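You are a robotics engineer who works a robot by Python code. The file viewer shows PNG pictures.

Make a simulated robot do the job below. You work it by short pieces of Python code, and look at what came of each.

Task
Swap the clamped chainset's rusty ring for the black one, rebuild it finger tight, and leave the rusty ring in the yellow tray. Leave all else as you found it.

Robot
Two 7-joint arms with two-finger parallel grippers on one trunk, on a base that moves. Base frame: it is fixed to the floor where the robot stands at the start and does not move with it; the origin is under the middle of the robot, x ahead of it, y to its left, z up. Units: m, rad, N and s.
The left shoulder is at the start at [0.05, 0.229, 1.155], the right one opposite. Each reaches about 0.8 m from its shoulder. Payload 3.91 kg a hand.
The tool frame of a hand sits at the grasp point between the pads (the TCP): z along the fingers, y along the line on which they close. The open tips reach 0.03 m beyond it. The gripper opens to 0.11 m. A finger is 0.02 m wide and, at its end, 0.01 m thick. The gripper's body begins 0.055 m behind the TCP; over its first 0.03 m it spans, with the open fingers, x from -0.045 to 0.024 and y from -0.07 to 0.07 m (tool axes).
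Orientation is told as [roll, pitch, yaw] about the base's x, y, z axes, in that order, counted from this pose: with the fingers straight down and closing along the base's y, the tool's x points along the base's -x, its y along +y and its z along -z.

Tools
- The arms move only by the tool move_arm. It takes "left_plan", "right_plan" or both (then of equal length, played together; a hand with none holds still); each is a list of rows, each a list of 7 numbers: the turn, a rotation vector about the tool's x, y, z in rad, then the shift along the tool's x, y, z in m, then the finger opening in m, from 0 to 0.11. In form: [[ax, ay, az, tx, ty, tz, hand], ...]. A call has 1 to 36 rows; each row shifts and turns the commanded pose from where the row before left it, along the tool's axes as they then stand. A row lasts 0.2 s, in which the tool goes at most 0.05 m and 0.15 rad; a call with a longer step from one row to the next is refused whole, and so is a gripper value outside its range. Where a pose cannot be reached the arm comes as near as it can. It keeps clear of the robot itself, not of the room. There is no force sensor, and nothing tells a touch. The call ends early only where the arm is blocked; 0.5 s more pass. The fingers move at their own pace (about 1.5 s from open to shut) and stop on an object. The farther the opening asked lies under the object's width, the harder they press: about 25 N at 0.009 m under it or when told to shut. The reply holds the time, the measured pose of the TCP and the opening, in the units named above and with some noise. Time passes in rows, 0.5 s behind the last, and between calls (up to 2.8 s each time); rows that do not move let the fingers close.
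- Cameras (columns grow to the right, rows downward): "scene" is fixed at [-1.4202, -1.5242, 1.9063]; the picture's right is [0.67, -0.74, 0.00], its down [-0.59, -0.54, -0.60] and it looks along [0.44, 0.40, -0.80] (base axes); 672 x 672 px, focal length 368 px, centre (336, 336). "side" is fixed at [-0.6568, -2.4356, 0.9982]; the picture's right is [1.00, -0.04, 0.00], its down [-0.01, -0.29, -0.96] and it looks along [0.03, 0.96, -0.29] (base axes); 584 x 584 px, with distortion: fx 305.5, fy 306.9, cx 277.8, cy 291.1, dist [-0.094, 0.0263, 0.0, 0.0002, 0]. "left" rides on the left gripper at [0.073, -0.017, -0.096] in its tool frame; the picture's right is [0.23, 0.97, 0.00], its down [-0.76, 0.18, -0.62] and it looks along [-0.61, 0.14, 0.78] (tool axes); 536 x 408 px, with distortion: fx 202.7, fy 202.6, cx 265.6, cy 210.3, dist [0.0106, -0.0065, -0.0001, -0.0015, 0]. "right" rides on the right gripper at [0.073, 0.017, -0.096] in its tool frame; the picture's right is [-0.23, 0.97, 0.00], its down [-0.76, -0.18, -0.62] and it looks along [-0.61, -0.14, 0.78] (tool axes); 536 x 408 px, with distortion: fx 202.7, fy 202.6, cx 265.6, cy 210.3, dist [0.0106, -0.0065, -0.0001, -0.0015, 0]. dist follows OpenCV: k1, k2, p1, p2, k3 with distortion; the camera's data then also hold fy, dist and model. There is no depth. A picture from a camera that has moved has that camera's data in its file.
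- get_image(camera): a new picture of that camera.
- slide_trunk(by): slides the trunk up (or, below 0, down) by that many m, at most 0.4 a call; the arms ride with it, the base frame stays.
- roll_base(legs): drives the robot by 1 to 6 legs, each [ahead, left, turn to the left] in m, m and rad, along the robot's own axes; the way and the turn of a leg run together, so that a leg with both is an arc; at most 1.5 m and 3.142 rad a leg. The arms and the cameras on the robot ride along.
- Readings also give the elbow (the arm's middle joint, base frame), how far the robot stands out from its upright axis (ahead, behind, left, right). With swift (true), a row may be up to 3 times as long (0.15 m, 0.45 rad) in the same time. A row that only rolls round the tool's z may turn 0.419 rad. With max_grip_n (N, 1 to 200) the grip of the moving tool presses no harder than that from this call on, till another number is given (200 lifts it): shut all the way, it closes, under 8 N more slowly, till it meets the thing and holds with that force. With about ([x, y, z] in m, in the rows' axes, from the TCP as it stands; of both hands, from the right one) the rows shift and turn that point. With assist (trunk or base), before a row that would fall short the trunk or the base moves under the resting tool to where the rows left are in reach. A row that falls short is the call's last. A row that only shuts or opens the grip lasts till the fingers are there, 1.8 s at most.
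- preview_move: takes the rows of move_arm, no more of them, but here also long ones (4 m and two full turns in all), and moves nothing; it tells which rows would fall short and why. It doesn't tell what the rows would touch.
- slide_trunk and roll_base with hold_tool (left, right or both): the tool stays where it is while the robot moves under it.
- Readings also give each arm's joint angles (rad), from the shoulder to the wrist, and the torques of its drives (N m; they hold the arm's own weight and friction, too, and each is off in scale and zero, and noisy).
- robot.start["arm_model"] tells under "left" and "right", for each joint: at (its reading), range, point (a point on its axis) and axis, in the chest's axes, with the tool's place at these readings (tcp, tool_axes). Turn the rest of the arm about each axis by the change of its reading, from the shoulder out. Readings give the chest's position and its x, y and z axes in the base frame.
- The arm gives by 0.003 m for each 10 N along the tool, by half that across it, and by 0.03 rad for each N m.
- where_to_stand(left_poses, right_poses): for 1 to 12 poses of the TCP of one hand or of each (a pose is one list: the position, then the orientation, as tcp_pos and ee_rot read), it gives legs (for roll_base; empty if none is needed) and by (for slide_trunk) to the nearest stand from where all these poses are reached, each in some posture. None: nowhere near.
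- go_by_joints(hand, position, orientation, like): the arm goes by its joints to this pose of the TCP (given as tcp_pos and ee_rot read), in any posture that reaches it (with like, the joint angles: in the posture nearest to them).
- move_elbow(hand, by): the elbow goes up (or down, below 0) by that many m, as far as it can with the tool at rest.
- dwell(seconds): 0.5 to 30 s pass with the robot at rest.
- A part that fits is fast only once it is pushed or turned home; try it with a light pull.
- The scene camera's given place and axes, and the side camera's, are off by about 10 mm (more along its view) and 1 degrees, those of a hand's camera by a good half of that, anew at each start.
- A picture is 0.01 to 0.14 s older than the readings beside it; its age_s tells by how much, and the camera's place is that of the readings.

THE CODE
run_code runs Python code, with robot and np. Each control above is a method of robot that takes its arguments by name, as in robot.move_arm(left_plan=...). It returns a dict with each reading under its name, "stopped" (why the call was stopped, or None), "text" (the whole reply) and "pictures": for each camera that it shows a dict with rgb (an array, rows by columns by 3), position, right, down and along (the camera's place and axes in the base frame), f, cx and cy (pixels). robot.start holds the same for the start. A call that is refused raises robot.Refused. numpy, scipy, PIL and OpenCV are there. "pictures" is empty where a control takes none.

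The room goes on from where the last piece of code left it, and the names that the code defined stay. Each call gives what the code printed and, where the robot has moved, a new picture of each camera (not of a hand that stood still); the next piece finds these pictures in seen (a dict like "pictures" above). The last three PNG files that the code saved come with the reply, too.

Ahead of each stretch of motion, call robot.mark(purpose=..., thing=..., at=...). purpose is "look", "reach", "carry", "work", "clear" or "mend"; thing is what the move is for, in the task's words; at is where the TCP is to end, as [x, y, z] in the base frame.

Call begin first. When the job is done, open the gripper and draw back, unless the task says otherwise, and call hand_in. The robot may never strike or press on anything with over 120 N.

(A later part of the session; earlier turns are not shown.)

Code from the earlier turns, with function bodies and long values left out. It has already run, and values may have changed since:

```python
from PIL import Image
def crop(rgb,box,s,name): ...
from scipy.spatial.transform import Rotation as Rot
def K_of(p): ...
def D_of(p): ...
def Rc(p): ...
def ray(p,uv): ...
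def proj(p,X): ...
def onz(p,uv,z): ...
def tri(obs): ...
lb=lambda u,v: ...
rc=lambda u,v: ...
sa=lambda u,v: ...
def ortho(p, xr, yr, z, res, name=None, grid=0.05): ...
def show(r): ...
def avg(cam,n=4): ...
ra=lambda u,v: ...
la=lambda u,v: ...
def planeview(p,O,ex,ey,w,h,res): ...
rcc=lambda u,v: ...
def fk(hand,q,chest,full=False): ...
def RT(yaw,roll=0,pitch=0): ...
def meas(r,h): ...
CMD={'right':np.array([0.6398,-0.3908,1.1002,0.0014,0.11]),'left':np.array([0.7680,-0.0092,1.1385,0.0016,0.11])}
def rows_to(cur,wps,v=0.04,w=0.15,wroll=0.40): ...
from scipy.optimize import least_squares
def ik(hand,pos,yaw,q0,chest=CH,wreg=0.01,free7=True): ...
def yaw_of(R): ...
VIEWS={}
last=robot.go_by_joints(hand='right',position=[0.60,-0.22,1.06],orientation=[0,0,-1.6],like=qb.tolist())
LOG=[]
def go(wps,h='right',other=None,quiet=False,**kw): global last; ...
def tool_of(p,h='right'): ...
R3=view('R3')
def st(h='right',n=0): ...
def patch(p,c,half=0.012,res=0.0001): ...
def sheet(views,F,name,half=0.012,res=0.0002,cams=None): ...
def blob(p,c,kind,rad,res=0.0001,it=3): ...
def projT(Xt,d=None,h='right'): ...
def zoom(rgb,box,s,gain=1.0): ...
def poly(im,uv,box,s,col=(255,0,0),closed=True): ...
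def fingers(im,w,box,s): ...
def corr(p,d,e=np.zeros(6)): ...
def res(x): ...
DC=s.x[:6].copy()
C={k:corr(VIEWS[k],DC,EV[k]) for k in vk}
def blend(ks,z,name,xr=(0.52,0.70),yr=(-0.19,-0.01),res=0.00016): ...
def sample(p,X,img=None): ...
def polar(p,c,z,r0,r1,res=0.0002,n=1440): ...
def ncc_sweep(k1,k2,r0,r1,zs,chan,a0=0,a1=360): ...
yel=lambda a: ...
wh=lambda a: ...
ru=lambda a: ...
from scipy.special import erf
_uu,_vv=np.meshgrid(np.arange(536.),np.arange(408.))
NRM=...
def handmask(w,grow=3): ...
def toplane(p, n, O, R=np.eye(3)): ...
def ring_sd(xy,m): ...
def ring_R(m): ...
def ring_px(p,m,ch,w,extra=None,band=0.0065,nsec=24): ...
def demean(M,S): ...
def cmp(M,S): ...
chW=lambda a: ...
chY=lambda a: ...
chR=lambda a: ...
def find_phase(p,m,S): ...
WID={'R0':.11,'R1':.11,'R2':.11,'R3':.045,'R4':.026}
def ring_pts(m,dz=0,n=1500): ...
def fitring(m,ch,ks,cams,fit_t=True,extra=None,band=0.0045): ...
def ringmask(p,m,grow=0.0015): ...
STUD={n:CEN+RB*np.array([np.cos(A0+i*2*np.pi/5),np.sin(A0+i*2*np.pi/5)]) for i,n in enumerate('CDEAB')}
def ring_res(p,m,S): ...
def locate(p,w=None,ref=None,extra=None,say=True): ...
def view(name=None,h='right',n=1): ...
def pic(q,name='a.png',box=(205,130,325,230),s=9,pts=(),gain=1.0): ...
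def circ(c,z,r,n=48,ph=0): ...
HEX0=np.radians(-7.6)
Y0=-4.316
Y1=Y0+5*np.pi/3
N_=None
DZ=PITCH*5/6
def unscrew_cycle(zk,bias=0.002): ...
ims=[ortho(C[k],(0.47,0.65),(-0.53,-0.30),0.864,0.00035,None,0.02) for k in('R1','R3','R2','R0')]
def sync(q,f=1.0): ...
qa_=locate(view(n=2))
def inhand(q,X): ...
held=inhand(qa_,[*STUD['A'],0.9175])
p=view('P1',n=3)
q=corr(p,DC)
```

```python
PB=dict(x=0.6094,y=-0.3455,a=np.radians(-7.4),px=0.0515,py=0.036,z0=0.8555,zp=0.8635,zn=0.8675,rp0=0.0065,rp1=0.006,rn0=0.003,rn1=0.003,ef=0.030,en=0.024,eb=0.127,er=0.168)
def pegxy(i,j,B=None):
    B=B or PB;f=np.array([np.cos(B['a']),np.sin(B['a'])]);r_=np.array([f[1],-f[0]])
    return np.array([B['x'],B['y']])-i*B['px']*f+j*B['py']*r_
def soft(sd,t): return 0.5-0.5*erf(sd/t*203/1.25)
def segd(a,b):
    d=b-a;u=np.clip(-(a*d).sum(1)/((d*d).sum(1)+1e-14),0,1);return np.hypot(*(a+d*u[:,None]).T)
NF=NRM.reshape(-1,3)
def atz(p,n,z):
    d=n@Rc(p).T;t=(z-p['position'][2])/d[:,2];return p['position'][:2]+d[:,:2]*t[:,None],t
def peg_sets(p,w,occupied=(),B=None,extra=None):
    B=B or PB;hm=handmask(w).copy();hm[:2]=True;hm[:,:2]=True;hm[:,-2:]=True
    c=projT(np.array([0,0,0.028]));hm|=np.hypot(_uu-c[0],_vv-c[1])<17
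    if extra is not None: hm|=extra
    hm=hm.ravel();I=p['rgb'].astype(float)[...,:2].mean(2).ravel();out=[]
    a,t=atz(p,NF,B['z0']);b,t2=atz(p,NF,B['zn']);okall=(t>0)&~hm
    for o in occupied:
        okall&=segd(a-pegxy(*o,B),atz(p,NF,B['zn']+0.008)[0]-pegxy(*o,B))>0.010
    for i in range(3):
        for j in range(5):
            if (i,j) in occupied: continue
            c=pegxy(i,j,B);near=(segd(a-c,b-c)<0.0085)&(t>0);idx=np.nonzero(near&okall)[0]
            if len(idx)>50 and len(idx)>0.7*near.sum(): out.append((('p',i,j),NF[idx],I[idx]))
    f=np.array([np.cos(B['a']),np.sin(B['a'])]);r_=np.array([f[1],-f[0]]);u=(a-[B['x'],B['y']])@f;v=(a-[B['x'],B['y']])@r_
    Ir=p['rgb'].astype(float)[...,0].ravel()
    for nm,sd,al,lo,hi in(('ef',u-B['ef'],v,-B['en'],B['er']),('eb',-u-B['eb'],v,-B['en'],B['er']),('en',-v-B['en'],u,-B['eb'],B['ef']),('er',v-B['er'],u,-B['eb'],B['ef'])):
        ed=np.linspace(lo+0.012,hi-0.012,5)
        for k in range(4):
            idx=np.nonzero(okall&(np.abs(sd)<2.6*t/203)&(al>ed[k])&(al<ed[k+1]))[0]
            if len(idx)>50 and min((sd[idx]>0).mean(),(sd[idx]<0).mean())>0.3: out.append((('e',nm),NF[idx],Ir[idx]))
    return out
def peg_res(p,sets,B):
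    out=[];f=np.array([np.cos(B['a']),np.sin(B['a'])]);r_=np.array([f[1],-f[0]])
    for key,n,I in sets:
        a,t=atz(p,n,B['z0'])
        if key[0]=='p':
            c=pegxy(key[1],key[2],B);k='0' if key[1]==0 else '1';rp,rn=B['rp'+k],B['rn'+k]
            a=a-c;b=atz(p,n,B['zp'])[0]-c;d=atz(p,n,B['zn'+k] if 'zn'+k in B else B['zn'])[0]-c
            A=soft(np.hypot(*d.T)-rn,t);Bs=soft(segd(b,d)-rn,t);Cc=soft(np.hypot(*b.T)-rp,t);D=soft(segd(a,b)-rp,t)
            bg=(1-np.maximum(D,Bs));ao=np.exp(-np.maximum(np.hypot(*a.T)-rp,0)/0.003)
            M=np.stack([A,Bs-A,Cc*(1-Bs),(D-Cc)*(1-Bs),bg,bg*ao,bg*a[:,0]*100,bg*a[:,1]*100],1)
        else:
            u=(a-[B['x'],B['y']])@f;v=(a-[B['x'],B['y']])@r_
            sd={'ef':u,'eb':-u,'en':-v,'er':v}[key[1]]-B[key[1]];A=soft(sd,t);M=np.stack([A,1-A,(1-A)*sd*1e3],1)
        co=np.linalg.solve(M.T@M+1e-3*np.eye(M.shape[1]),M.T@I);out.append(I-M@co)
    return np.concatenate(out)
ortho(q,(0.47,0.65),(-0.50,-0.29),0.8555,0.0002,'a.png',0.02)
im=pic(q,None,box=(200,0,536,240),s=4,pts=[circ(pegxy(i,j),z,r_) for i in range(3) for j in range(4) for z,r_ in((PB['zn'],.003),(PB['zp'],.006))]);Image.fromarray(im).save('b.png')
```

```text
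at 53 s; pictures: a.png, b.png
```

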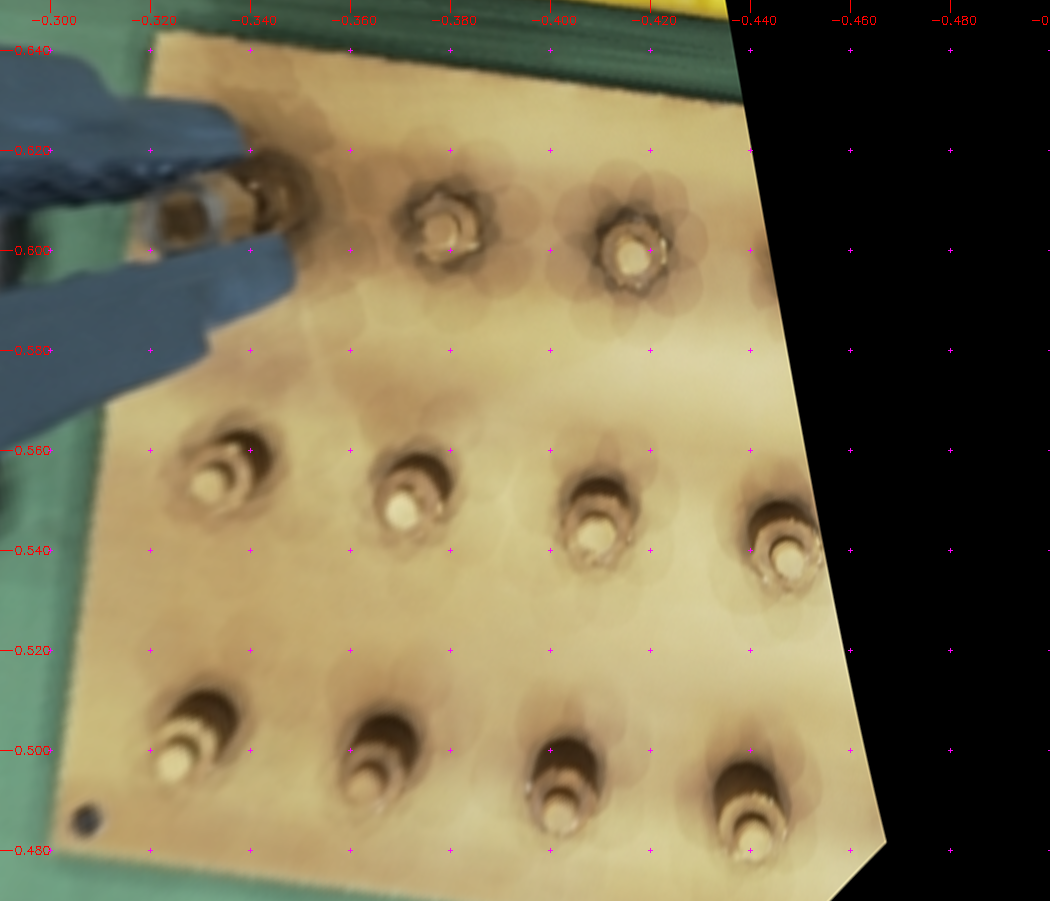

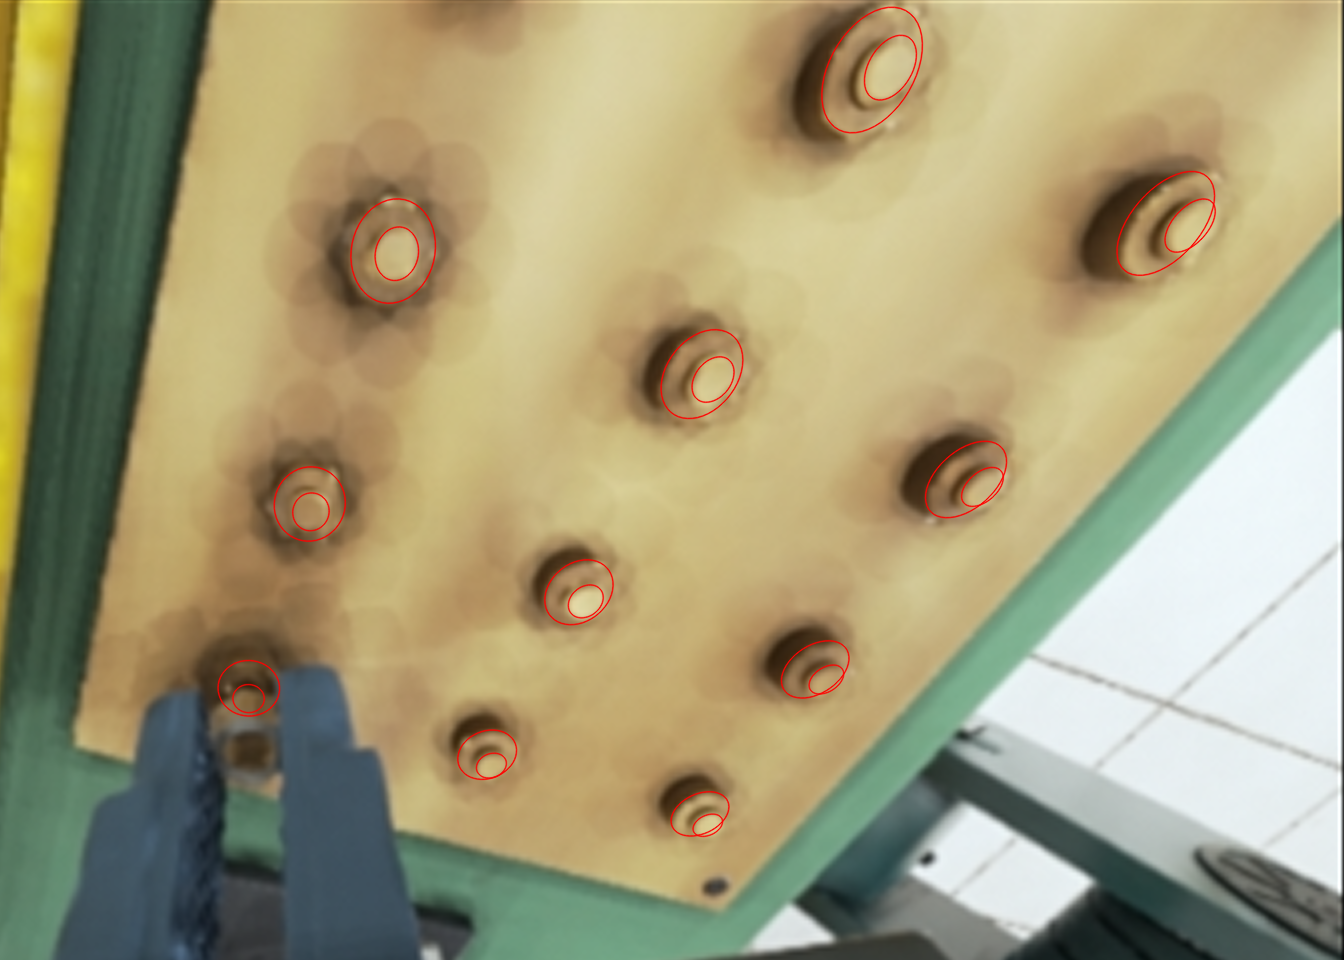

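```python
PB.update(ef=0.0313,en=0.0285,eb=0.1335,er=0.172)
pk=['x','y','a','px','py','z0','zp','zn','rp0','rp1','rn0','rn1','ef','en','eb','er']
P1=VIEWS['P1'];WID['P1']=0.0125
e1=np.zeros(6)
for it in range(2):
    sets={k:peg_sets(C[k],WID[k]) for k in('R1','R3','R2')};sets['P1']=peg_sets(corr(P1,DC,e1),0.0125)
    def f(x):
        B=dict(zip(pk,x[:16]));out=[peg_res(C[k],sets[k],B)/15 for k in('R1','R3','R2')]
        return np.concatenate(out+[peg_res(corr(P1,DC,x[16:]),sets['P1'],B)/15,x[16:]/np.array([.0006]*3+[.002]*3)])
    s=least_squares(f,np.r_[[PB[k] for k in pk],e1],x_scale=1e-3,loss='soft_l1');PB.update(zip(pk,s.x[:16]));e1=s.x[16:]
    print({k:round(v*1e3,2) for k,v in PB.items()},e1*1e3,np.std(s.fun)*15)
def locate_pegs(p,occupied=(),w=None,say=True,extra=None):
    w=p['r']['right_grip_width'] if w is None else w;e=np.zeros(6)
    for it in range(2):
        sets=peg_sets(corr(p,DC,e),w,occupied,extra=extra)
        s=least_squares(lambda x:np.concatenate([peg_res(corr(p,DC,x),sets,PB)/15,x/np.array([.0006]*3+[.002]*3)]),e,x_scale=1e-3,loss='soft_l1');e=s.x
    q=corr(p,DC,e);q['e']=e;q['tip']=q['tcp']+q['Rt'][:,2]*0.03;q['rot']=Rot.from_matrix(q['Rt']@RT(p['cmd'][3]).T).as_rotvec()
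    if say: print('tip',q['tip'],'e',np.round(e*1e3,1),'rms',round(np.std(s.fun)*15,1),len(sets),'tip-cmd mm',np.round((q['tip']+[0,0,.03]-p['cmd'][:3])*1e3,1),'rot',np.round(q['rot']*1e3,1))
    return q
q=locate_pegs(P1);print('nut',q['tcp']+q['Rt']@held,'peg',pegxy(0,0))
```

```text
{'x': np.float64(609.93), 'y': np.float64(-345.47), 'a': np.float64(-131.88), 'px': np.float64(51.91), 'py': np.float64(36.07), 'z0': np.float64(856.01), 'zp': np.float64(863.69), 'zn': np.float64(866.39), 'rp0': np.float64(6.05), 'rp1': np.float64(6.32), 'rn0': np.float64(2.88), 'rn1': np.float64(3.21), 'ef': np.float64(31.22), 'en': np.float64(28.2), 'eb': np.float64(133.37), 'er': np.float64(172.36)} [ 0.0654 -0.4157  0.1325  2.1449 -5.7303 -2.4088] 9.340087487300078
{'x': np.float64(609.93), 'y': np.float64(-345.44), 'a': np.float64(-131.73), 'px': np.float64(51.92), 'py': np.float64(36.06), 'z0': np.float64(856.05), 'zp': np.float64(863.72), 'zn': np.float64(866.42), 'rp0': np.float64(6.04), 'rp1': np.float64(6.33), 'rn0': np.float64(2.89), 'rn1': np.float64(3.22), 'ef': np.float64(31.14), 'en': np.float64(28.1), 'eb': np.float64(133.29), 'er': np.float64(172.31)} [ 0.064  -0.378   0.0244  2.3819 -4.7017 -2.1781] 9.381660747112136
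tip [ 0.6088 -0.3464  0.8803] e [ 0.1 -0.4  0.   2.4 -4.6 -2.2] rms 10.0 18 tip-cmd mm [-0.6 -0.9  1.3] rot [-3.5 -4.9 -2.3]
nut [ 0.6093 -0.3464  0.8788] peg [ 0.6099 -0.3454]
at 53 s; pictures: none, as the robot has not moved
```

```python
def part(q,held): return q['tcp']+q['Rt']@held
def shift(d,grip=None,n=None,**kw):
    c=CMD['right'];o={'n':n} if n else {}
    return go([[*(c[:3]+d),N_,grip,o]],**kw)
shift(np.r_[pegxy(0,0),0.8680]-part(q,held),n=2)
q=locate_pegs(view());print('nut-peg',(part(q,held)-np.r_[pegxy(0,0),PB['zp']])*1e3)
pic(q,'a.png',box=(230,150,300,210),s=12,pts=[circ(pegxy(0,0),PB['zp'],.006),circ(pegxy(0,0),PB['z0'],.006)]);
```

```text
t 53.3 rows 2 cmd [ 0.61   -0.3446  0.8982 -4.316   0.    ] grip 0.0125 tcp [0.608, -0.3439, 0.8985] [0.0, 0.004, 1.967] 
   q [1.881, 1.054, -2.178, 2.222, -1.653, 1.218, 2.313] tau [9.33, -1.76, 4.31, 0.36, -0.06, 0.01, 0.02]
tip [ 0.6089 -0.3447  0.869 ] e [ 1.4 -0.2  0.9  0.8 -5.3  1.2] rms 11.2 18 tip-cmd mm [-1.2 -0.1  0.8] rot [-3.  -4.3 -1.2]
nut-peg [-0.6003  0.7827  3.8127]
at 53 s; pictures: scene, right, side, a.png
```

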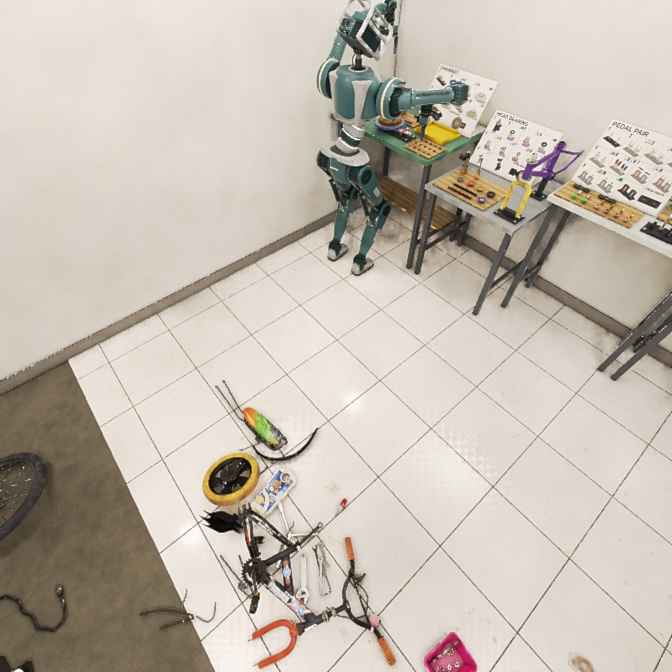

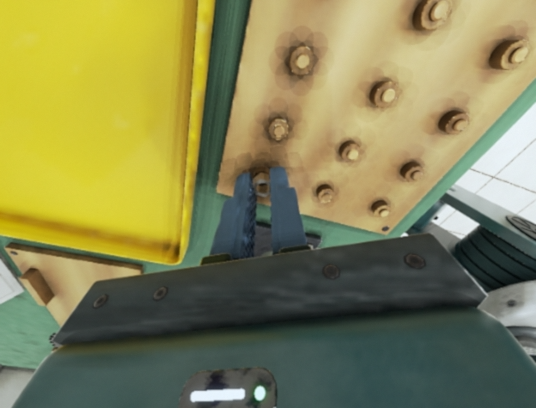

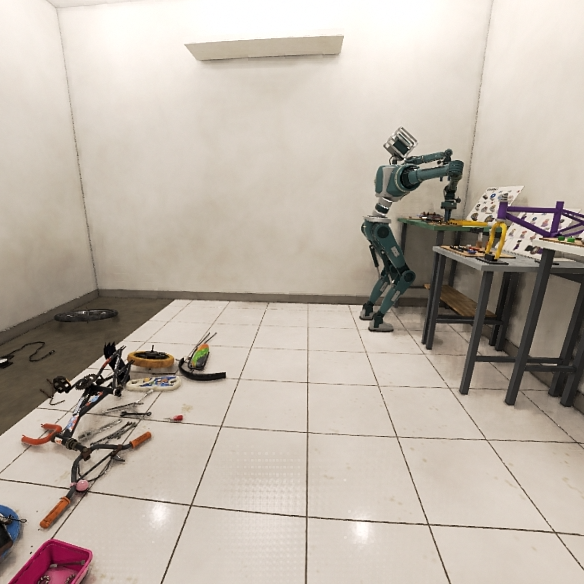

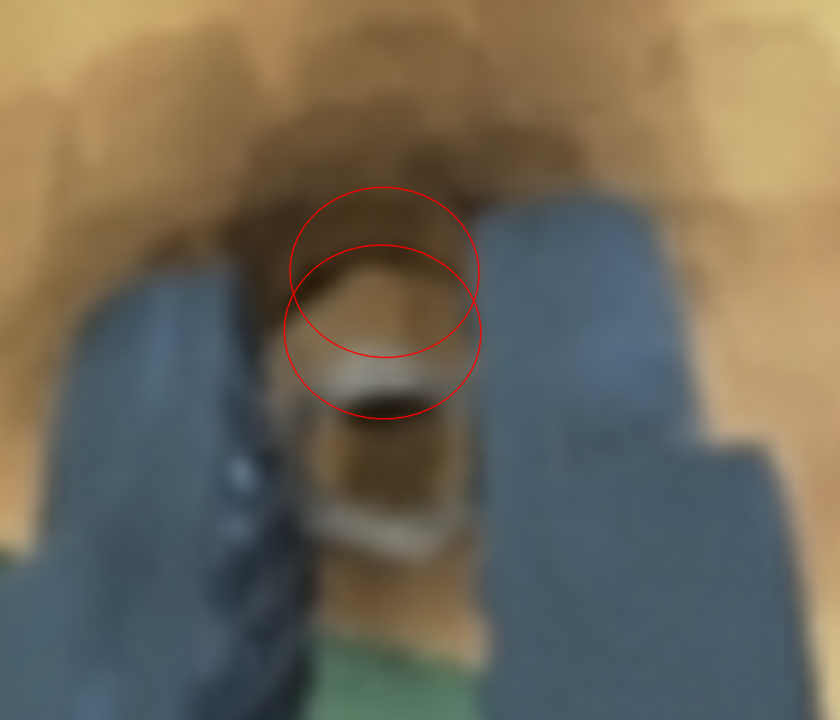

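```python
d=np.r_[pegxy(0,0),PB['zp']-0.0005]-part(q,held);d[:2]*=0.8
shift(d,n=2)
q=locate_pegs(view());print('nut-peg',(part(q,held)-np.r_[pegxy(0,0),PB['zp']])*1e3)
pic(q,'a.png',box=(230,150,300,210),s=12,pts=[circ(pegxy(0,0),PB['zp'],.006),circ(pegxy(0,0),PB['z0'],.006)]);
```

```text
t 54.1 rows 2 cmd [ 0.6105 -0.3452  0.8939 -4.316   0.    ] grip 0.0125 tcp [0.6096, -0.3461, 0.8954] [-0.001, 0.006, 1.967] 
   q [1.874, 1.054, -2.18, 2.217, -1.662, 1.213, 2.311] tau [8.68, -2.02, 3.87, -0.36, 0.04, -0.08, -0.12]
tip [ 0.6098 -0.3459  0.866 ] e [-0.9 -0.3 -0.6  0.5 -3.2  0. ] rms 11.2 18 tip-cmd mm [-0.8 -0.6  2.1] rot [-4.3 -5.7 -2.3]
nut-peg [ 0.2835 -0.4137  0.8455]
at 54 s; pictures: scene, side, a.png
```

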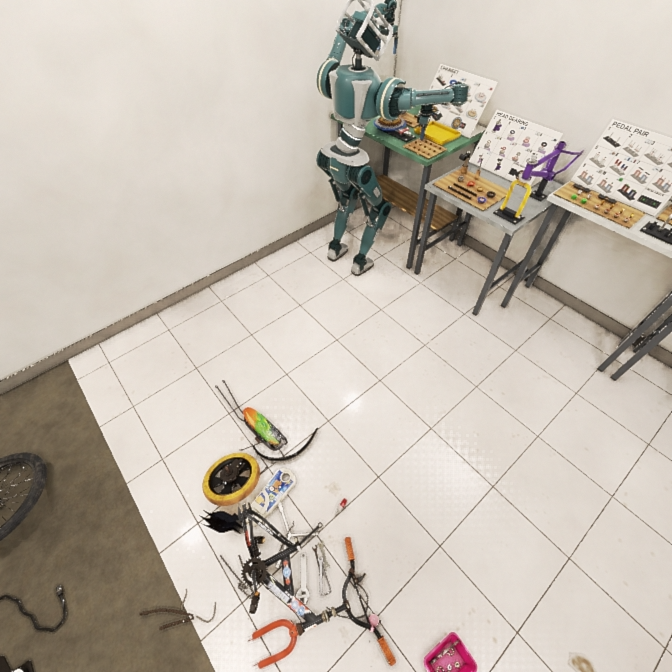

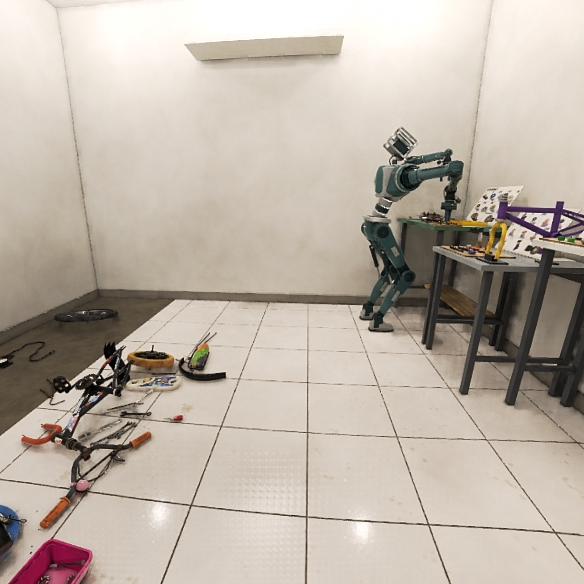

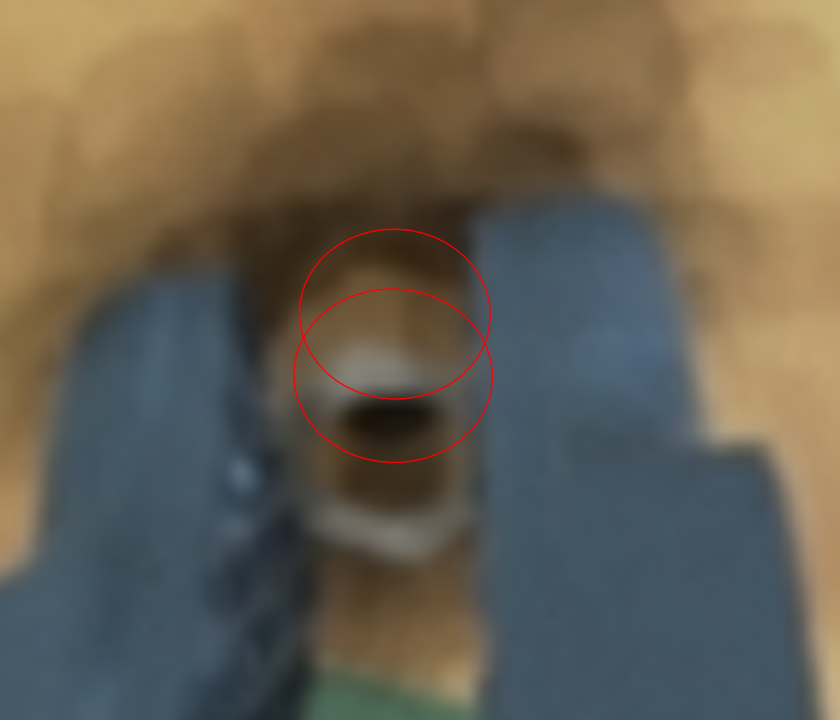

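```python
robot.mark(purpose='clear',thing='first nut on its peg',at=[0.61,-0.345,0.915])
go([[N_,N_,N_,N_,0.024,{'n':1}],[N_,N_,0.913,N_,N_,{'n':1}]])
OCC=[(0,0)]
q=locate_pegs(view(n=2),OCC)
pic(q,'a.png',box=(230,130,300,200),s=12,pts=[circ(pegxy(0,0),PB['zp']+0.0085,.0075,6,HEX0),circ(pegxy(0,0),PB['zp'],.0075,6,HEX0)]);
```

```text
t 55.2 rows 2 cmd [ 0.6105 -0.3452  0.913  -4.316   0.024 ] grip 0.0243 tcp [0.6093, -0.3445, 0.914] [0.001, 0.002, 1.966] 
   q [1.911, 1.07, -2.152, 2.232, -1.616, 1.253, 2.302] tau [9.62, -2.65, 4.62, -0.33, 0.02, 0.07, -0.04]
tip [ 0.609  -0.3452  0.8838] e [ 0.3 -0.6  0.9  1.8 -3.  -1.9] rms 10.5 16 tip-cmd mm [-1.5 -0.   0.8] rot [-3.1 -5.4 -2.5]
at 55 s; pictures: scene, right, side, a.png
```

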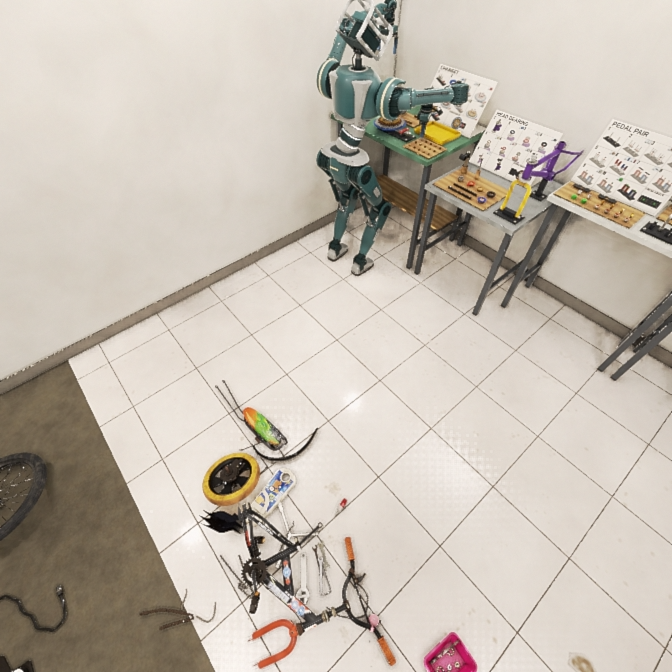

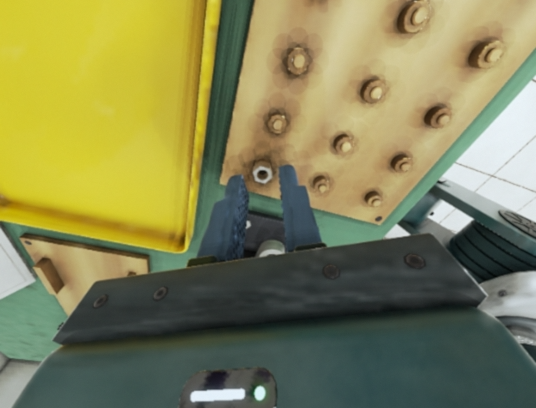

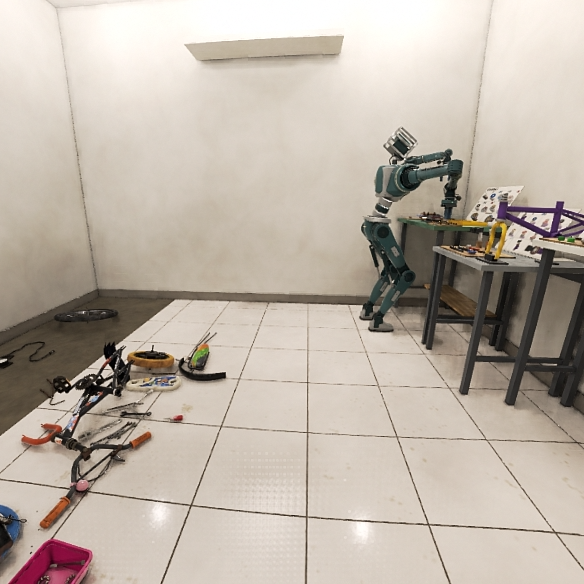

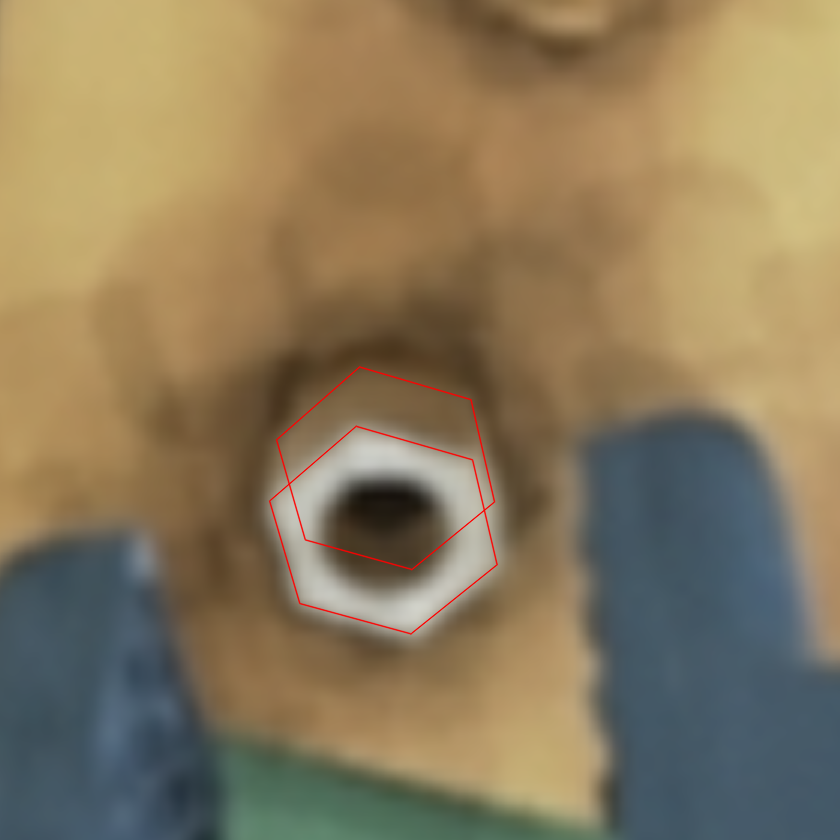

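```python
ZB=0.9122  # underside of a seated nut
def chk(cond,msg):
    if not cond: raise RuntimeError(msg)
def tipoff(q): return q['tip']+[0,0,.03]-CMD['right'][:3]
def to_stud(n,ztip,yaw,grip,zsafe=0.966):
    c=CMD['right'].copy();s_=STUD[n];w=[]
    y0=c[3];f=lambda a:y0+(yaw-y0)*a
    if c[2]<0.93:
        w+=[[N_,N_,c[2]+0.014,N_,N_,{'n':1}]] if c[2]<0.905 else []
        w+=[[c[0]+(s_[0]-c[0])*0.3,c[1]+(s_[1]-c[1])*0.3,zsafe-0.004,f(0.35),grip,{'v':0.04}]]
    else: w+=[[N_,N_,zsafe,N_,N_,{'n':2}]]
    w+=[[s_[0],s_[1]-0.006,zsafe+0.002,f(0.96),grip,{'v':0.04}],[*s_,zsafe-0.006,yaw,grip,{'n':1}],[*s_,ztip+0.03,yaw,grip,{'v':0.008}]]
    go(w,quiet=True)
def unscrew4(n):
    robot.mark(purpose='reach',thing='nut of the chainset',at=[*STUD[n],0.945])
    to_stud(n,0.9180,Y0,0.023)
    q=locate(view());chk(np.abs(q['tip'][:2]-STUD[n]).max()<0.003,'off');sync(q)
    robot.mark(purpose='work',thing='unscrew the nut',at=[*STUD[n],0.951])
    z=ZB+0.0025+0.03
    go([[*STUD[n],z,N_,0.019,{'n':1}],[N_,N_,N_,N_,0.0,{'n':1}],[N_,N_,z+DZ,Y1,N_,{'w':0.41}]],quiet=True)
    for k in range(1,4):
        q=locate(view());print('  grip',last['right_grip_width'],'tau',last['right_joint torques'],'off axis',np.round((q['tip'][:2]-STUD[n])*1e3,1))
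        chk(abs(last['right_grip_width']-0.0123)<0.0007,'grip');chk(np.abs(tipoff(q)).max()<0.003,'offset')
        z=ZB+0.0022+0.03+k*DZ
        go([[N_,N_,N_,N_,0.021,{'n':1}],[N_,N_,z,Y0,N_,{'w':0.41}],[N_,N_,N_,N_,0.0,{'n':1}],[N_,N_,z+DZ,Y1,N_,{'w':0.41}]],quiet=True)
    q=locate(view());print('  grip',last['right_grip_width'],'tau',last['right_joint torques']);chk(abs(last['right_grip_width']-0.0123)<0.0007,'grip')
    return q
def unscrew5(n):
    z=ZB+0.0020+0.03+4*DZ
    go([[N_,N_,N_,N_,0.021,{'n':1}],[N_,N_,z,Y0,N_,{'w':0.41}],[N_,N_,N_,N_,0.0,{'n':1}]],quiet=True)
    qg=locate(view());held=inhand(qg,[*STUD[n],ZB+4*DZ+0.0002]);print('held',held*1e3,last['right_grip_width'])
    go([[N_,N_,z+DZ*11/13+0.0005,Y0+(Y1-Y0)*11/13,N_,{'w':0.41}],[N_,N_,z+DZ+0.0025,Y1,N_,{'w':0.41}]],quiet=True)
    q=locate(view());rise=q['tip'][2]-qg['tip'][2];print('rise',rise*1e3,'tau',last['right_joint torques'])
    ims=[pic(x,None,box=(238,158,290,208),s=9,pts=[circ(part(x,held)[:2],part(x,held)[2]+dz,0.0075,6,HEX0) for dz in(0,0.0085)]) for x in(qg,q)]
    Image.fromarray(np.hstack(ims)).save('a.png')
    return q,held,rise
q=unscrew4('B')
q,held,rise=unscrew5('B')
```

```text
tip [ 0.628  -0.1392  0.9171] e [-0.2 -1.1  0.   3.2  0.5 -0.7] rms 12.1 7308 tip-cmd mm [-0.4 -1.1 -0.9] rot [ 0.9 -0.7 -1.8]
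tip [ 0.6277 -0.1388  0.9169] e [-0.4 -0.2 -0.1  2.9 -3.1 -1.1] rms 8.6 12735 tip-cmd mm [-0.7 -0.7  1.2] rot [-6.4  4.4  1.2]
  grip 0.0123 tau [13.3, 0.13, 5.91, -1.39, -0.72, -0.69, -0.13] off axis [-0.7 -0.7]
tip [ 0.6287 -0.1375  0.9178] e [ 1.1  0.5 -0.  -0.3 -3.8 -2.4] rms 9.3 13105 tip-cmd mm [0.3 0.6 1.3] rot [-0.1 -2.9 -1.1]
  grip 0.0123 tau [14.01, 0.42, 6.11, -0.82, -0.25, 0.14, -0.15] off axis [0.3 0.6]
tip [ 0.6283 -0.1381  0.919 ] e [-0.8 -0.8  0.8 -0.7 -2.7 -2.2] rms 9.8 12750 tip-cmd mm [-0.1  0.   1.5] rot [-0.2 -2.   2.3]
  grip 0.0123 tau [13.83, 0.34, 6.1, -1.46, -0.59, -0.36, -0.11] off axis [-0.1  0. ]
tip [ 0.6284 -0.1379  0.9198] e [ 0.2 -0.2 -0.1 -0.9 -1.4 -2.8] rms 9.7 12740 tip-cmd mm [0.  0.2 1.2] rot [ 0.6 -3.5 -0.1]
  grip 0.0123 tau [13.78, 0.59, 6.32, -0.9, -0.08, 0.02, -0.11]
tip [ 0.6281 -0.1376  0.9208] e [ 0.7 -0.2 -0.7  2.7 -0.3  0.6] rms 11.3 7827 tip-cmd mm [-0.3  0.5  2.4] rot [ 0.8  0.7 -4.2]
held [ 0.594  -0.0511 34.2493] 0.0123
tip [ 0.6292 -0.1378  0.9245] e [-0.  -0.8  0.3  1.6 -2.2 -2.3] rms 9.5 12442 tip-cmd mm [0.8 0.3 2.6] rot [-0.1 -3.4  0.1]
rise 3.7016664500298946 tau [12.56, -0.61, 5.43, -0.88, -0.08, -0.02, -0.07]
at 89 s; pictures: scene, right, side, a.png
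```

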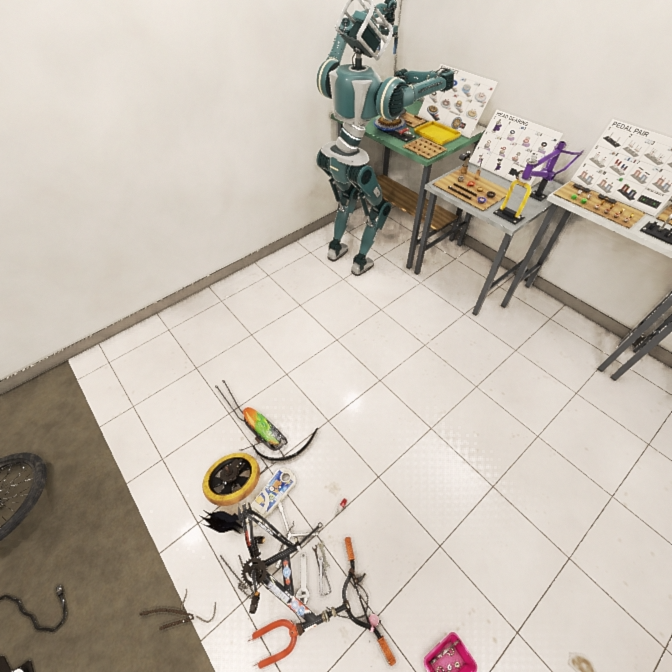

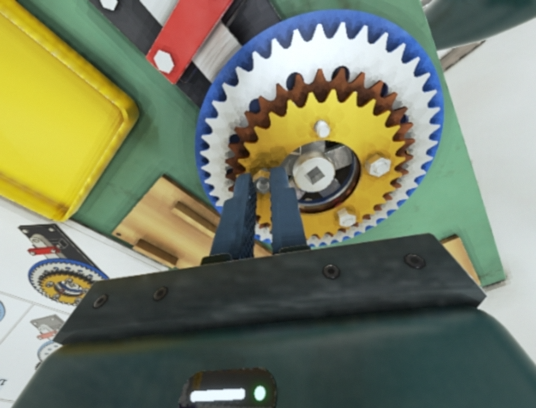

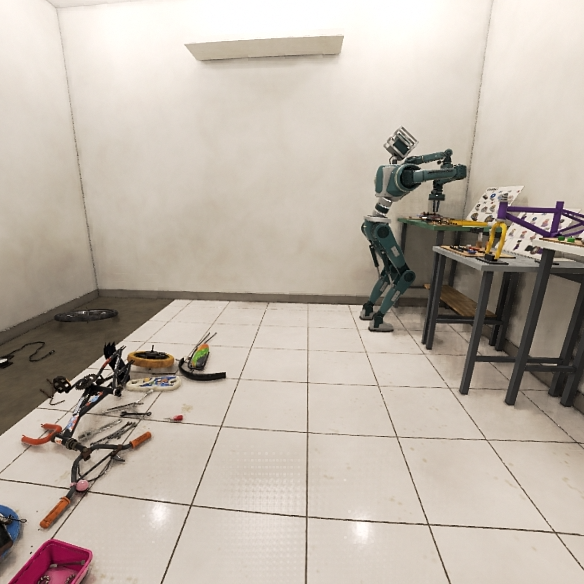

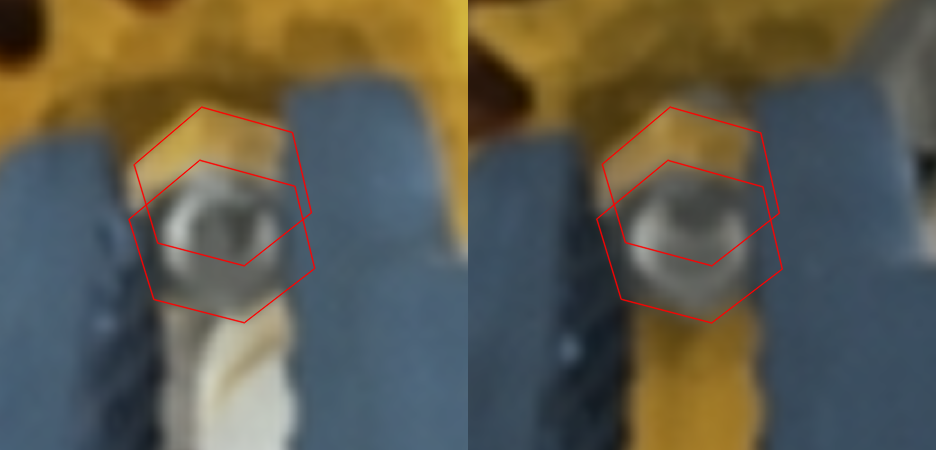

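```python
YP=-1.702
def to_peg(ij,zpart,held,yaw=YP,zsafe=0.966,grip=None,lift=True):
    c=CMD['right'].copy();xy=pegxy(*ij)-(RT(yaw)@held)[:2];y0=c[3];f=lambda a:y0+(yaw-y0)*a;z=zpart+held[2]
    a=(c[1]+0.275)/(c[1]-xy[1])
    w=[[N_,N_,zsafe,N_,N_,{'n':2}]] if lift else []
    w+=[[*(c[:2]+(xy-c[:2])*a),zsafe-0.004,f(a),grip,{'v':0.04}],[*xy,z+0.012,yaw,grip,{'v':0.035}],[*xy,z,yaw,grip,{'n':2}]]
    go(w,quiet=True)
def set_on_peg(ij,held,what,yaw=YP,zrest=None,opening=0.024):
    zrest=PB['zp'] if zrest is None else zrest
    robot.mark(purpose='carry',thing=what+' to the peg board',at=[*pegxy(*ij),zrest+held[2]])
    to_peg(ij,0.8700,held,yaw)
    T=np.r_[pegxy(*ij),zrest]
    q=locate_pegs(view(),OCC);d=T-part(q,held);print('  part-peg',-d*1e3);ims=[pic(q,None,box=(235,150,295,205),s=7)]
    chk(np.abs(d[:2]).max()<0.004 and -0.011<d[2]<-0.002,'peg hover')
    if np.hypot(*d[:2])>0.0012:
        shift(np.r_[d[:2],min(0,d[2]+0.0042)],n=1,quiet=True)
        q=locate_pegs(view(),OCC);d=T-part(q,held);print('  part-peg',-d*1e3)
    d[:2]*=0.8;shift(d+[0,0,-0.0002],n=2,quiet=True)
    q=locate_pegs(view(),OCC);d=T-part(q,held);print('  part-peg',-d*1e3,last['right_joint torques']);ims.append(pic(q,None,box=(235,150,295,205),s=7))
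    Image.fromarray(np.hstack(ims)).save('b.png')
    return q,d
CMD['right'][2]+=0.002
q,d=set_on_peg((0,1),held,'second nut')
```

```text
tip [ 0.6052 -0.3817  0.8749] e [ 0.3 -0.7 -0.1 -0.6  1.9 -0.6] rms 8.0 14 tip-cmd mm [0.  0.1 0.7] rot [0.2 2.5 1. ]
  part-peg [0.0039 0.0948 6.934 ]
tip [ 0.6053 -0.3815  0.8694] e [ 0.2  0.6 -0.1  4.3  3.  -1.2] rms 7.9 14 tip-cmd mm [0.1 0.4 2.3] rot [4.4 5.  2.2]
  part-peg [0.0917 0.3062 1.4216] [6.55, -1.57, 3.7, 0.0, -0.06, -0.27, 0.01]
at 95 s; pictures: scene, right, side, b.png
```

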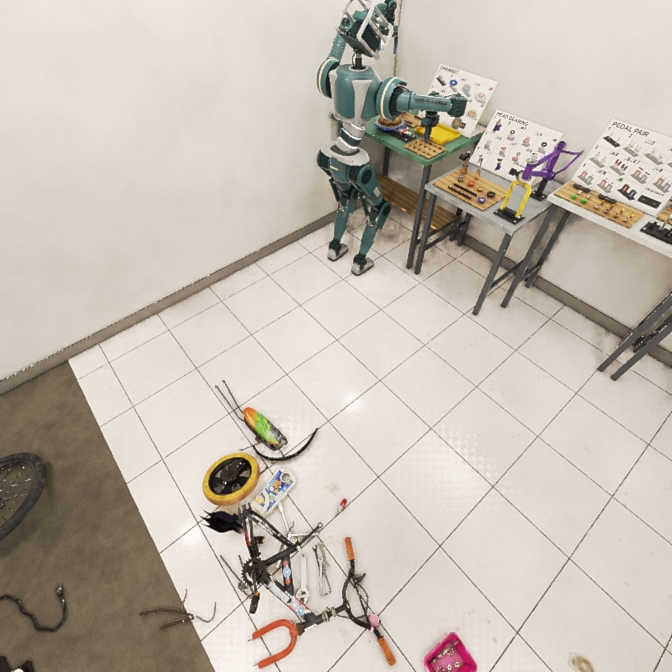

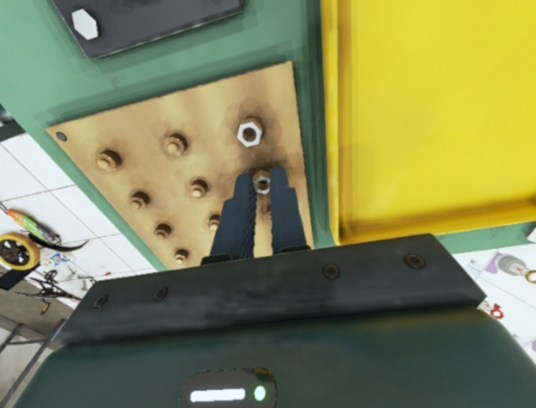

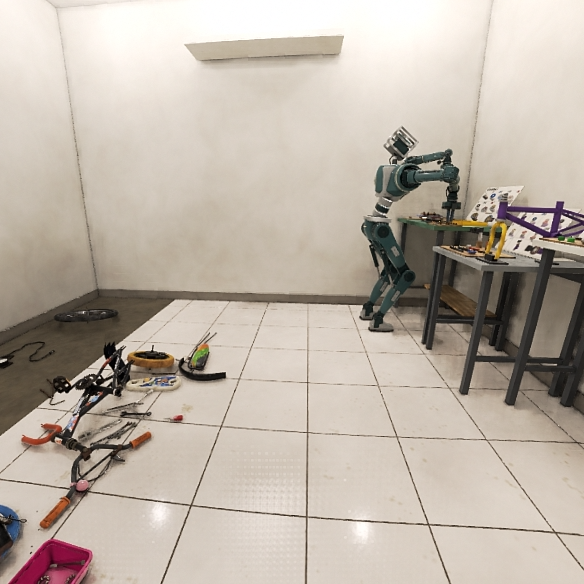

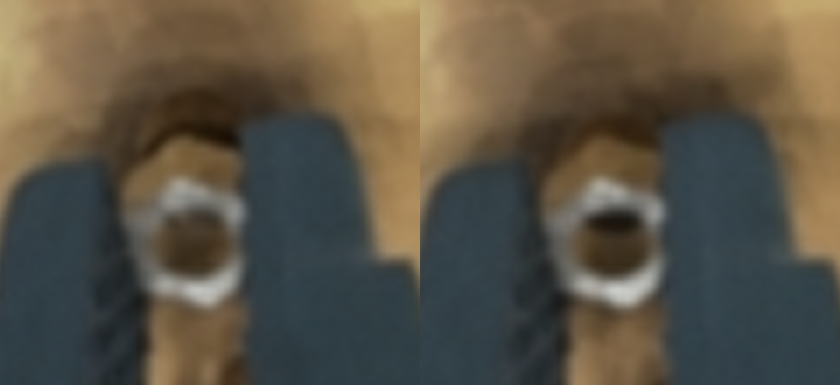

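```python
def release_peg(ij,what,h=0.0085,r=0.0075,nn=6,yaw=None,opening=0.023):
    robot.mark(purpose='clear',thing=what+' on its peg',at=[*pegxy(*ij),0.913])
    go([[N_,N_,N_,N_,opening,{'n':1}],[N_,N_,0.913,N_,N_,{'n':1}]],quiet=True)
    OCC.append(ij);q=locate_pegs(view(),OCC);ph=CMD['right'][3]
    pic(q,'c.png',box=(230,135,300,200),s=8,pts=[circ(pegxy(*ij),PB['zp']+h,r,nn,ph)]);return q
q=release_peg((0,1),'second nut')
```

```text
tip [ 0.6039 -0.3818  0.8829] e [ 0.6 -0.7 -0.5  2.9  5.9 -2.6] rms 7.5 14 tip-cmd mm [-1.2  0.1 -0.1] rot [5.6 5.9 0.2]
at 96 s; pictures: scene, right, side, c.png
```

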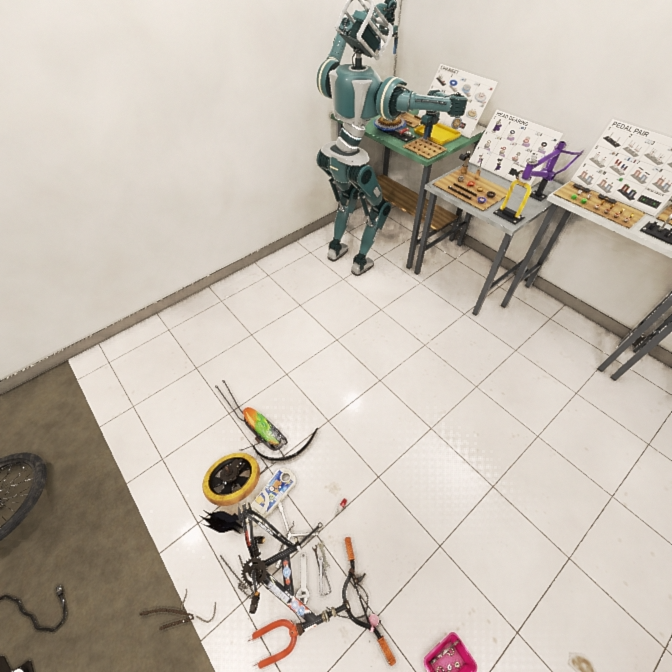

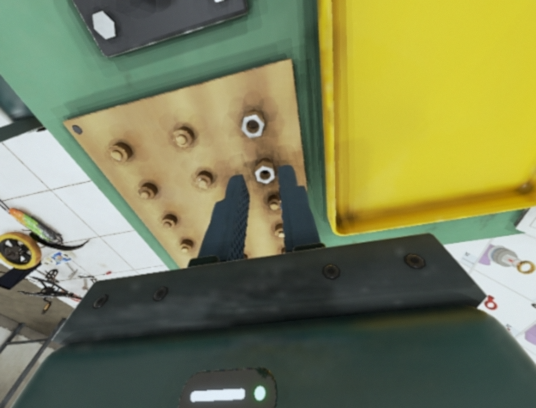

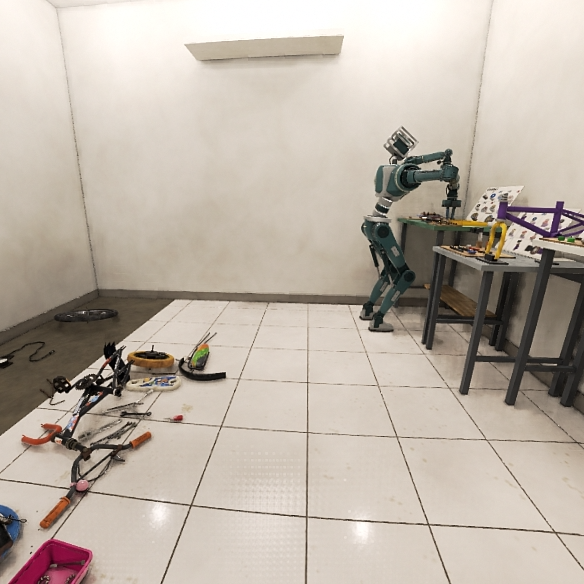

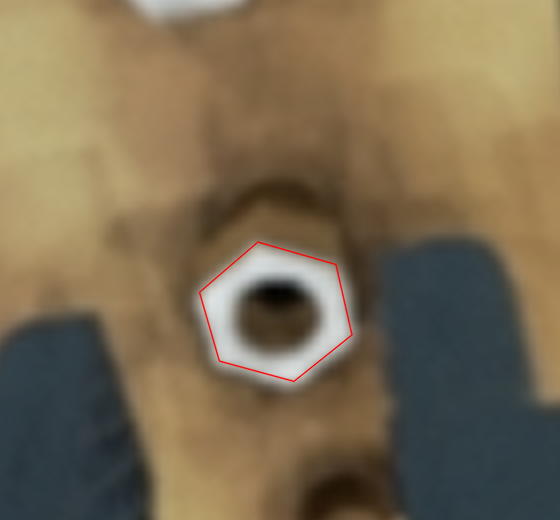

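```python
def sync(q,f=(0.8,0.8,0.3)):
    CMD['right'][:3]+=np.array(f)*(q['tip']+[0,0,.03]-CMD['right'][:3])
q=unscrew4('C')
q,held,rise=unscrew5('C')
```

```text
tip [ 0.65   -0.0916  0.9182] e [ 0.  -0.8 -0.7  2.6 -2.4 -2.5] rms 12.9 15180 tip-cmd mm [-0.2  1.   0.2] rot [ 0.6 -0.3 -5.2]
tip [ 0.6501 -0.0925  0.9167] e [ 0.8 -1.1  0.5  0.7 -0.7 -5.1] rms 8.9 13793 tip-cmd mm [-0.   0.1  0.9] rot [ 1.3  0.8 -3.1]
  grip 0.0123 tau [13.99, 0.48, 4.14, -0.88, -0.56, 0.49, -0.06] off axis [-0.   0.1]
tip [ 0.6497 -0.0931  0.9166] e [ 0.1 -0.1  0.   2.1 -2.3 -4. ] rms 8.1 13994 tip-cmd mm [-0.5 -0.5  0.1] rot [ 0.6 -1.6 -2.3]
  grip 0.0123 tau [15.77, 0.47, 5.72, -0.71, -0.45, 0.46, -0.08] off axis [-0.5 -0.5]
tip [ 0.6498 -0.093   0.9187] e [-1.2 -0.4  0.5  1.5 -3.5 -3.8] rms 8.1 13739 tip-cmd mm [-0.4 -0.4  1.2] rot [ 0.  -0.2  4.6]
  grip 0.0123 tau [13.96, 1.0, 5.88, -1.32, -0.45, 0.12, -0.11] off axis [-0.4 -0.4]
tip [ 0.6493 -0.0935  0.9194] e [ 0.9 -1.1  0.1  0.7 -2.9 -4.3] rms 7.9 13745 tip-cmd mm [-0.8 -0.9  0.8] rot [ 1.4 -0.1 -2.3]
  grip 0.0123 tau [14.12, 0.05, 5.79, -1.37, -0.55, -0.08, -0.07]
tip [ 0.6505 -0.0938  0.9198] e [-0.3 -1.3  0.4  5.  -1.2 -1.3] rms 12.3 14727 tip-cmd mm [ 0.3 -1.2  1.4] rot [ 5.8 -5.7 -4.3]
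held [-1.1914 -0.1022 33.2453] 0.0123
tip [ 0.65   -0.0933  0.923 ] e [-0.2  0.3 -0.1  0.8 -3.4 -5.6] rms 8.7 13208 tip-cmd mm [-0.1 -0.7  1.1] rot [ 2.8 -0.2 -1.2]
rise 3.1624934496342627 tau [14.23, 0.63, 6.16, -1.33, -0.41, -0.05, -0.09]
at 132 s; pictures: scene, right, side, a.png
```

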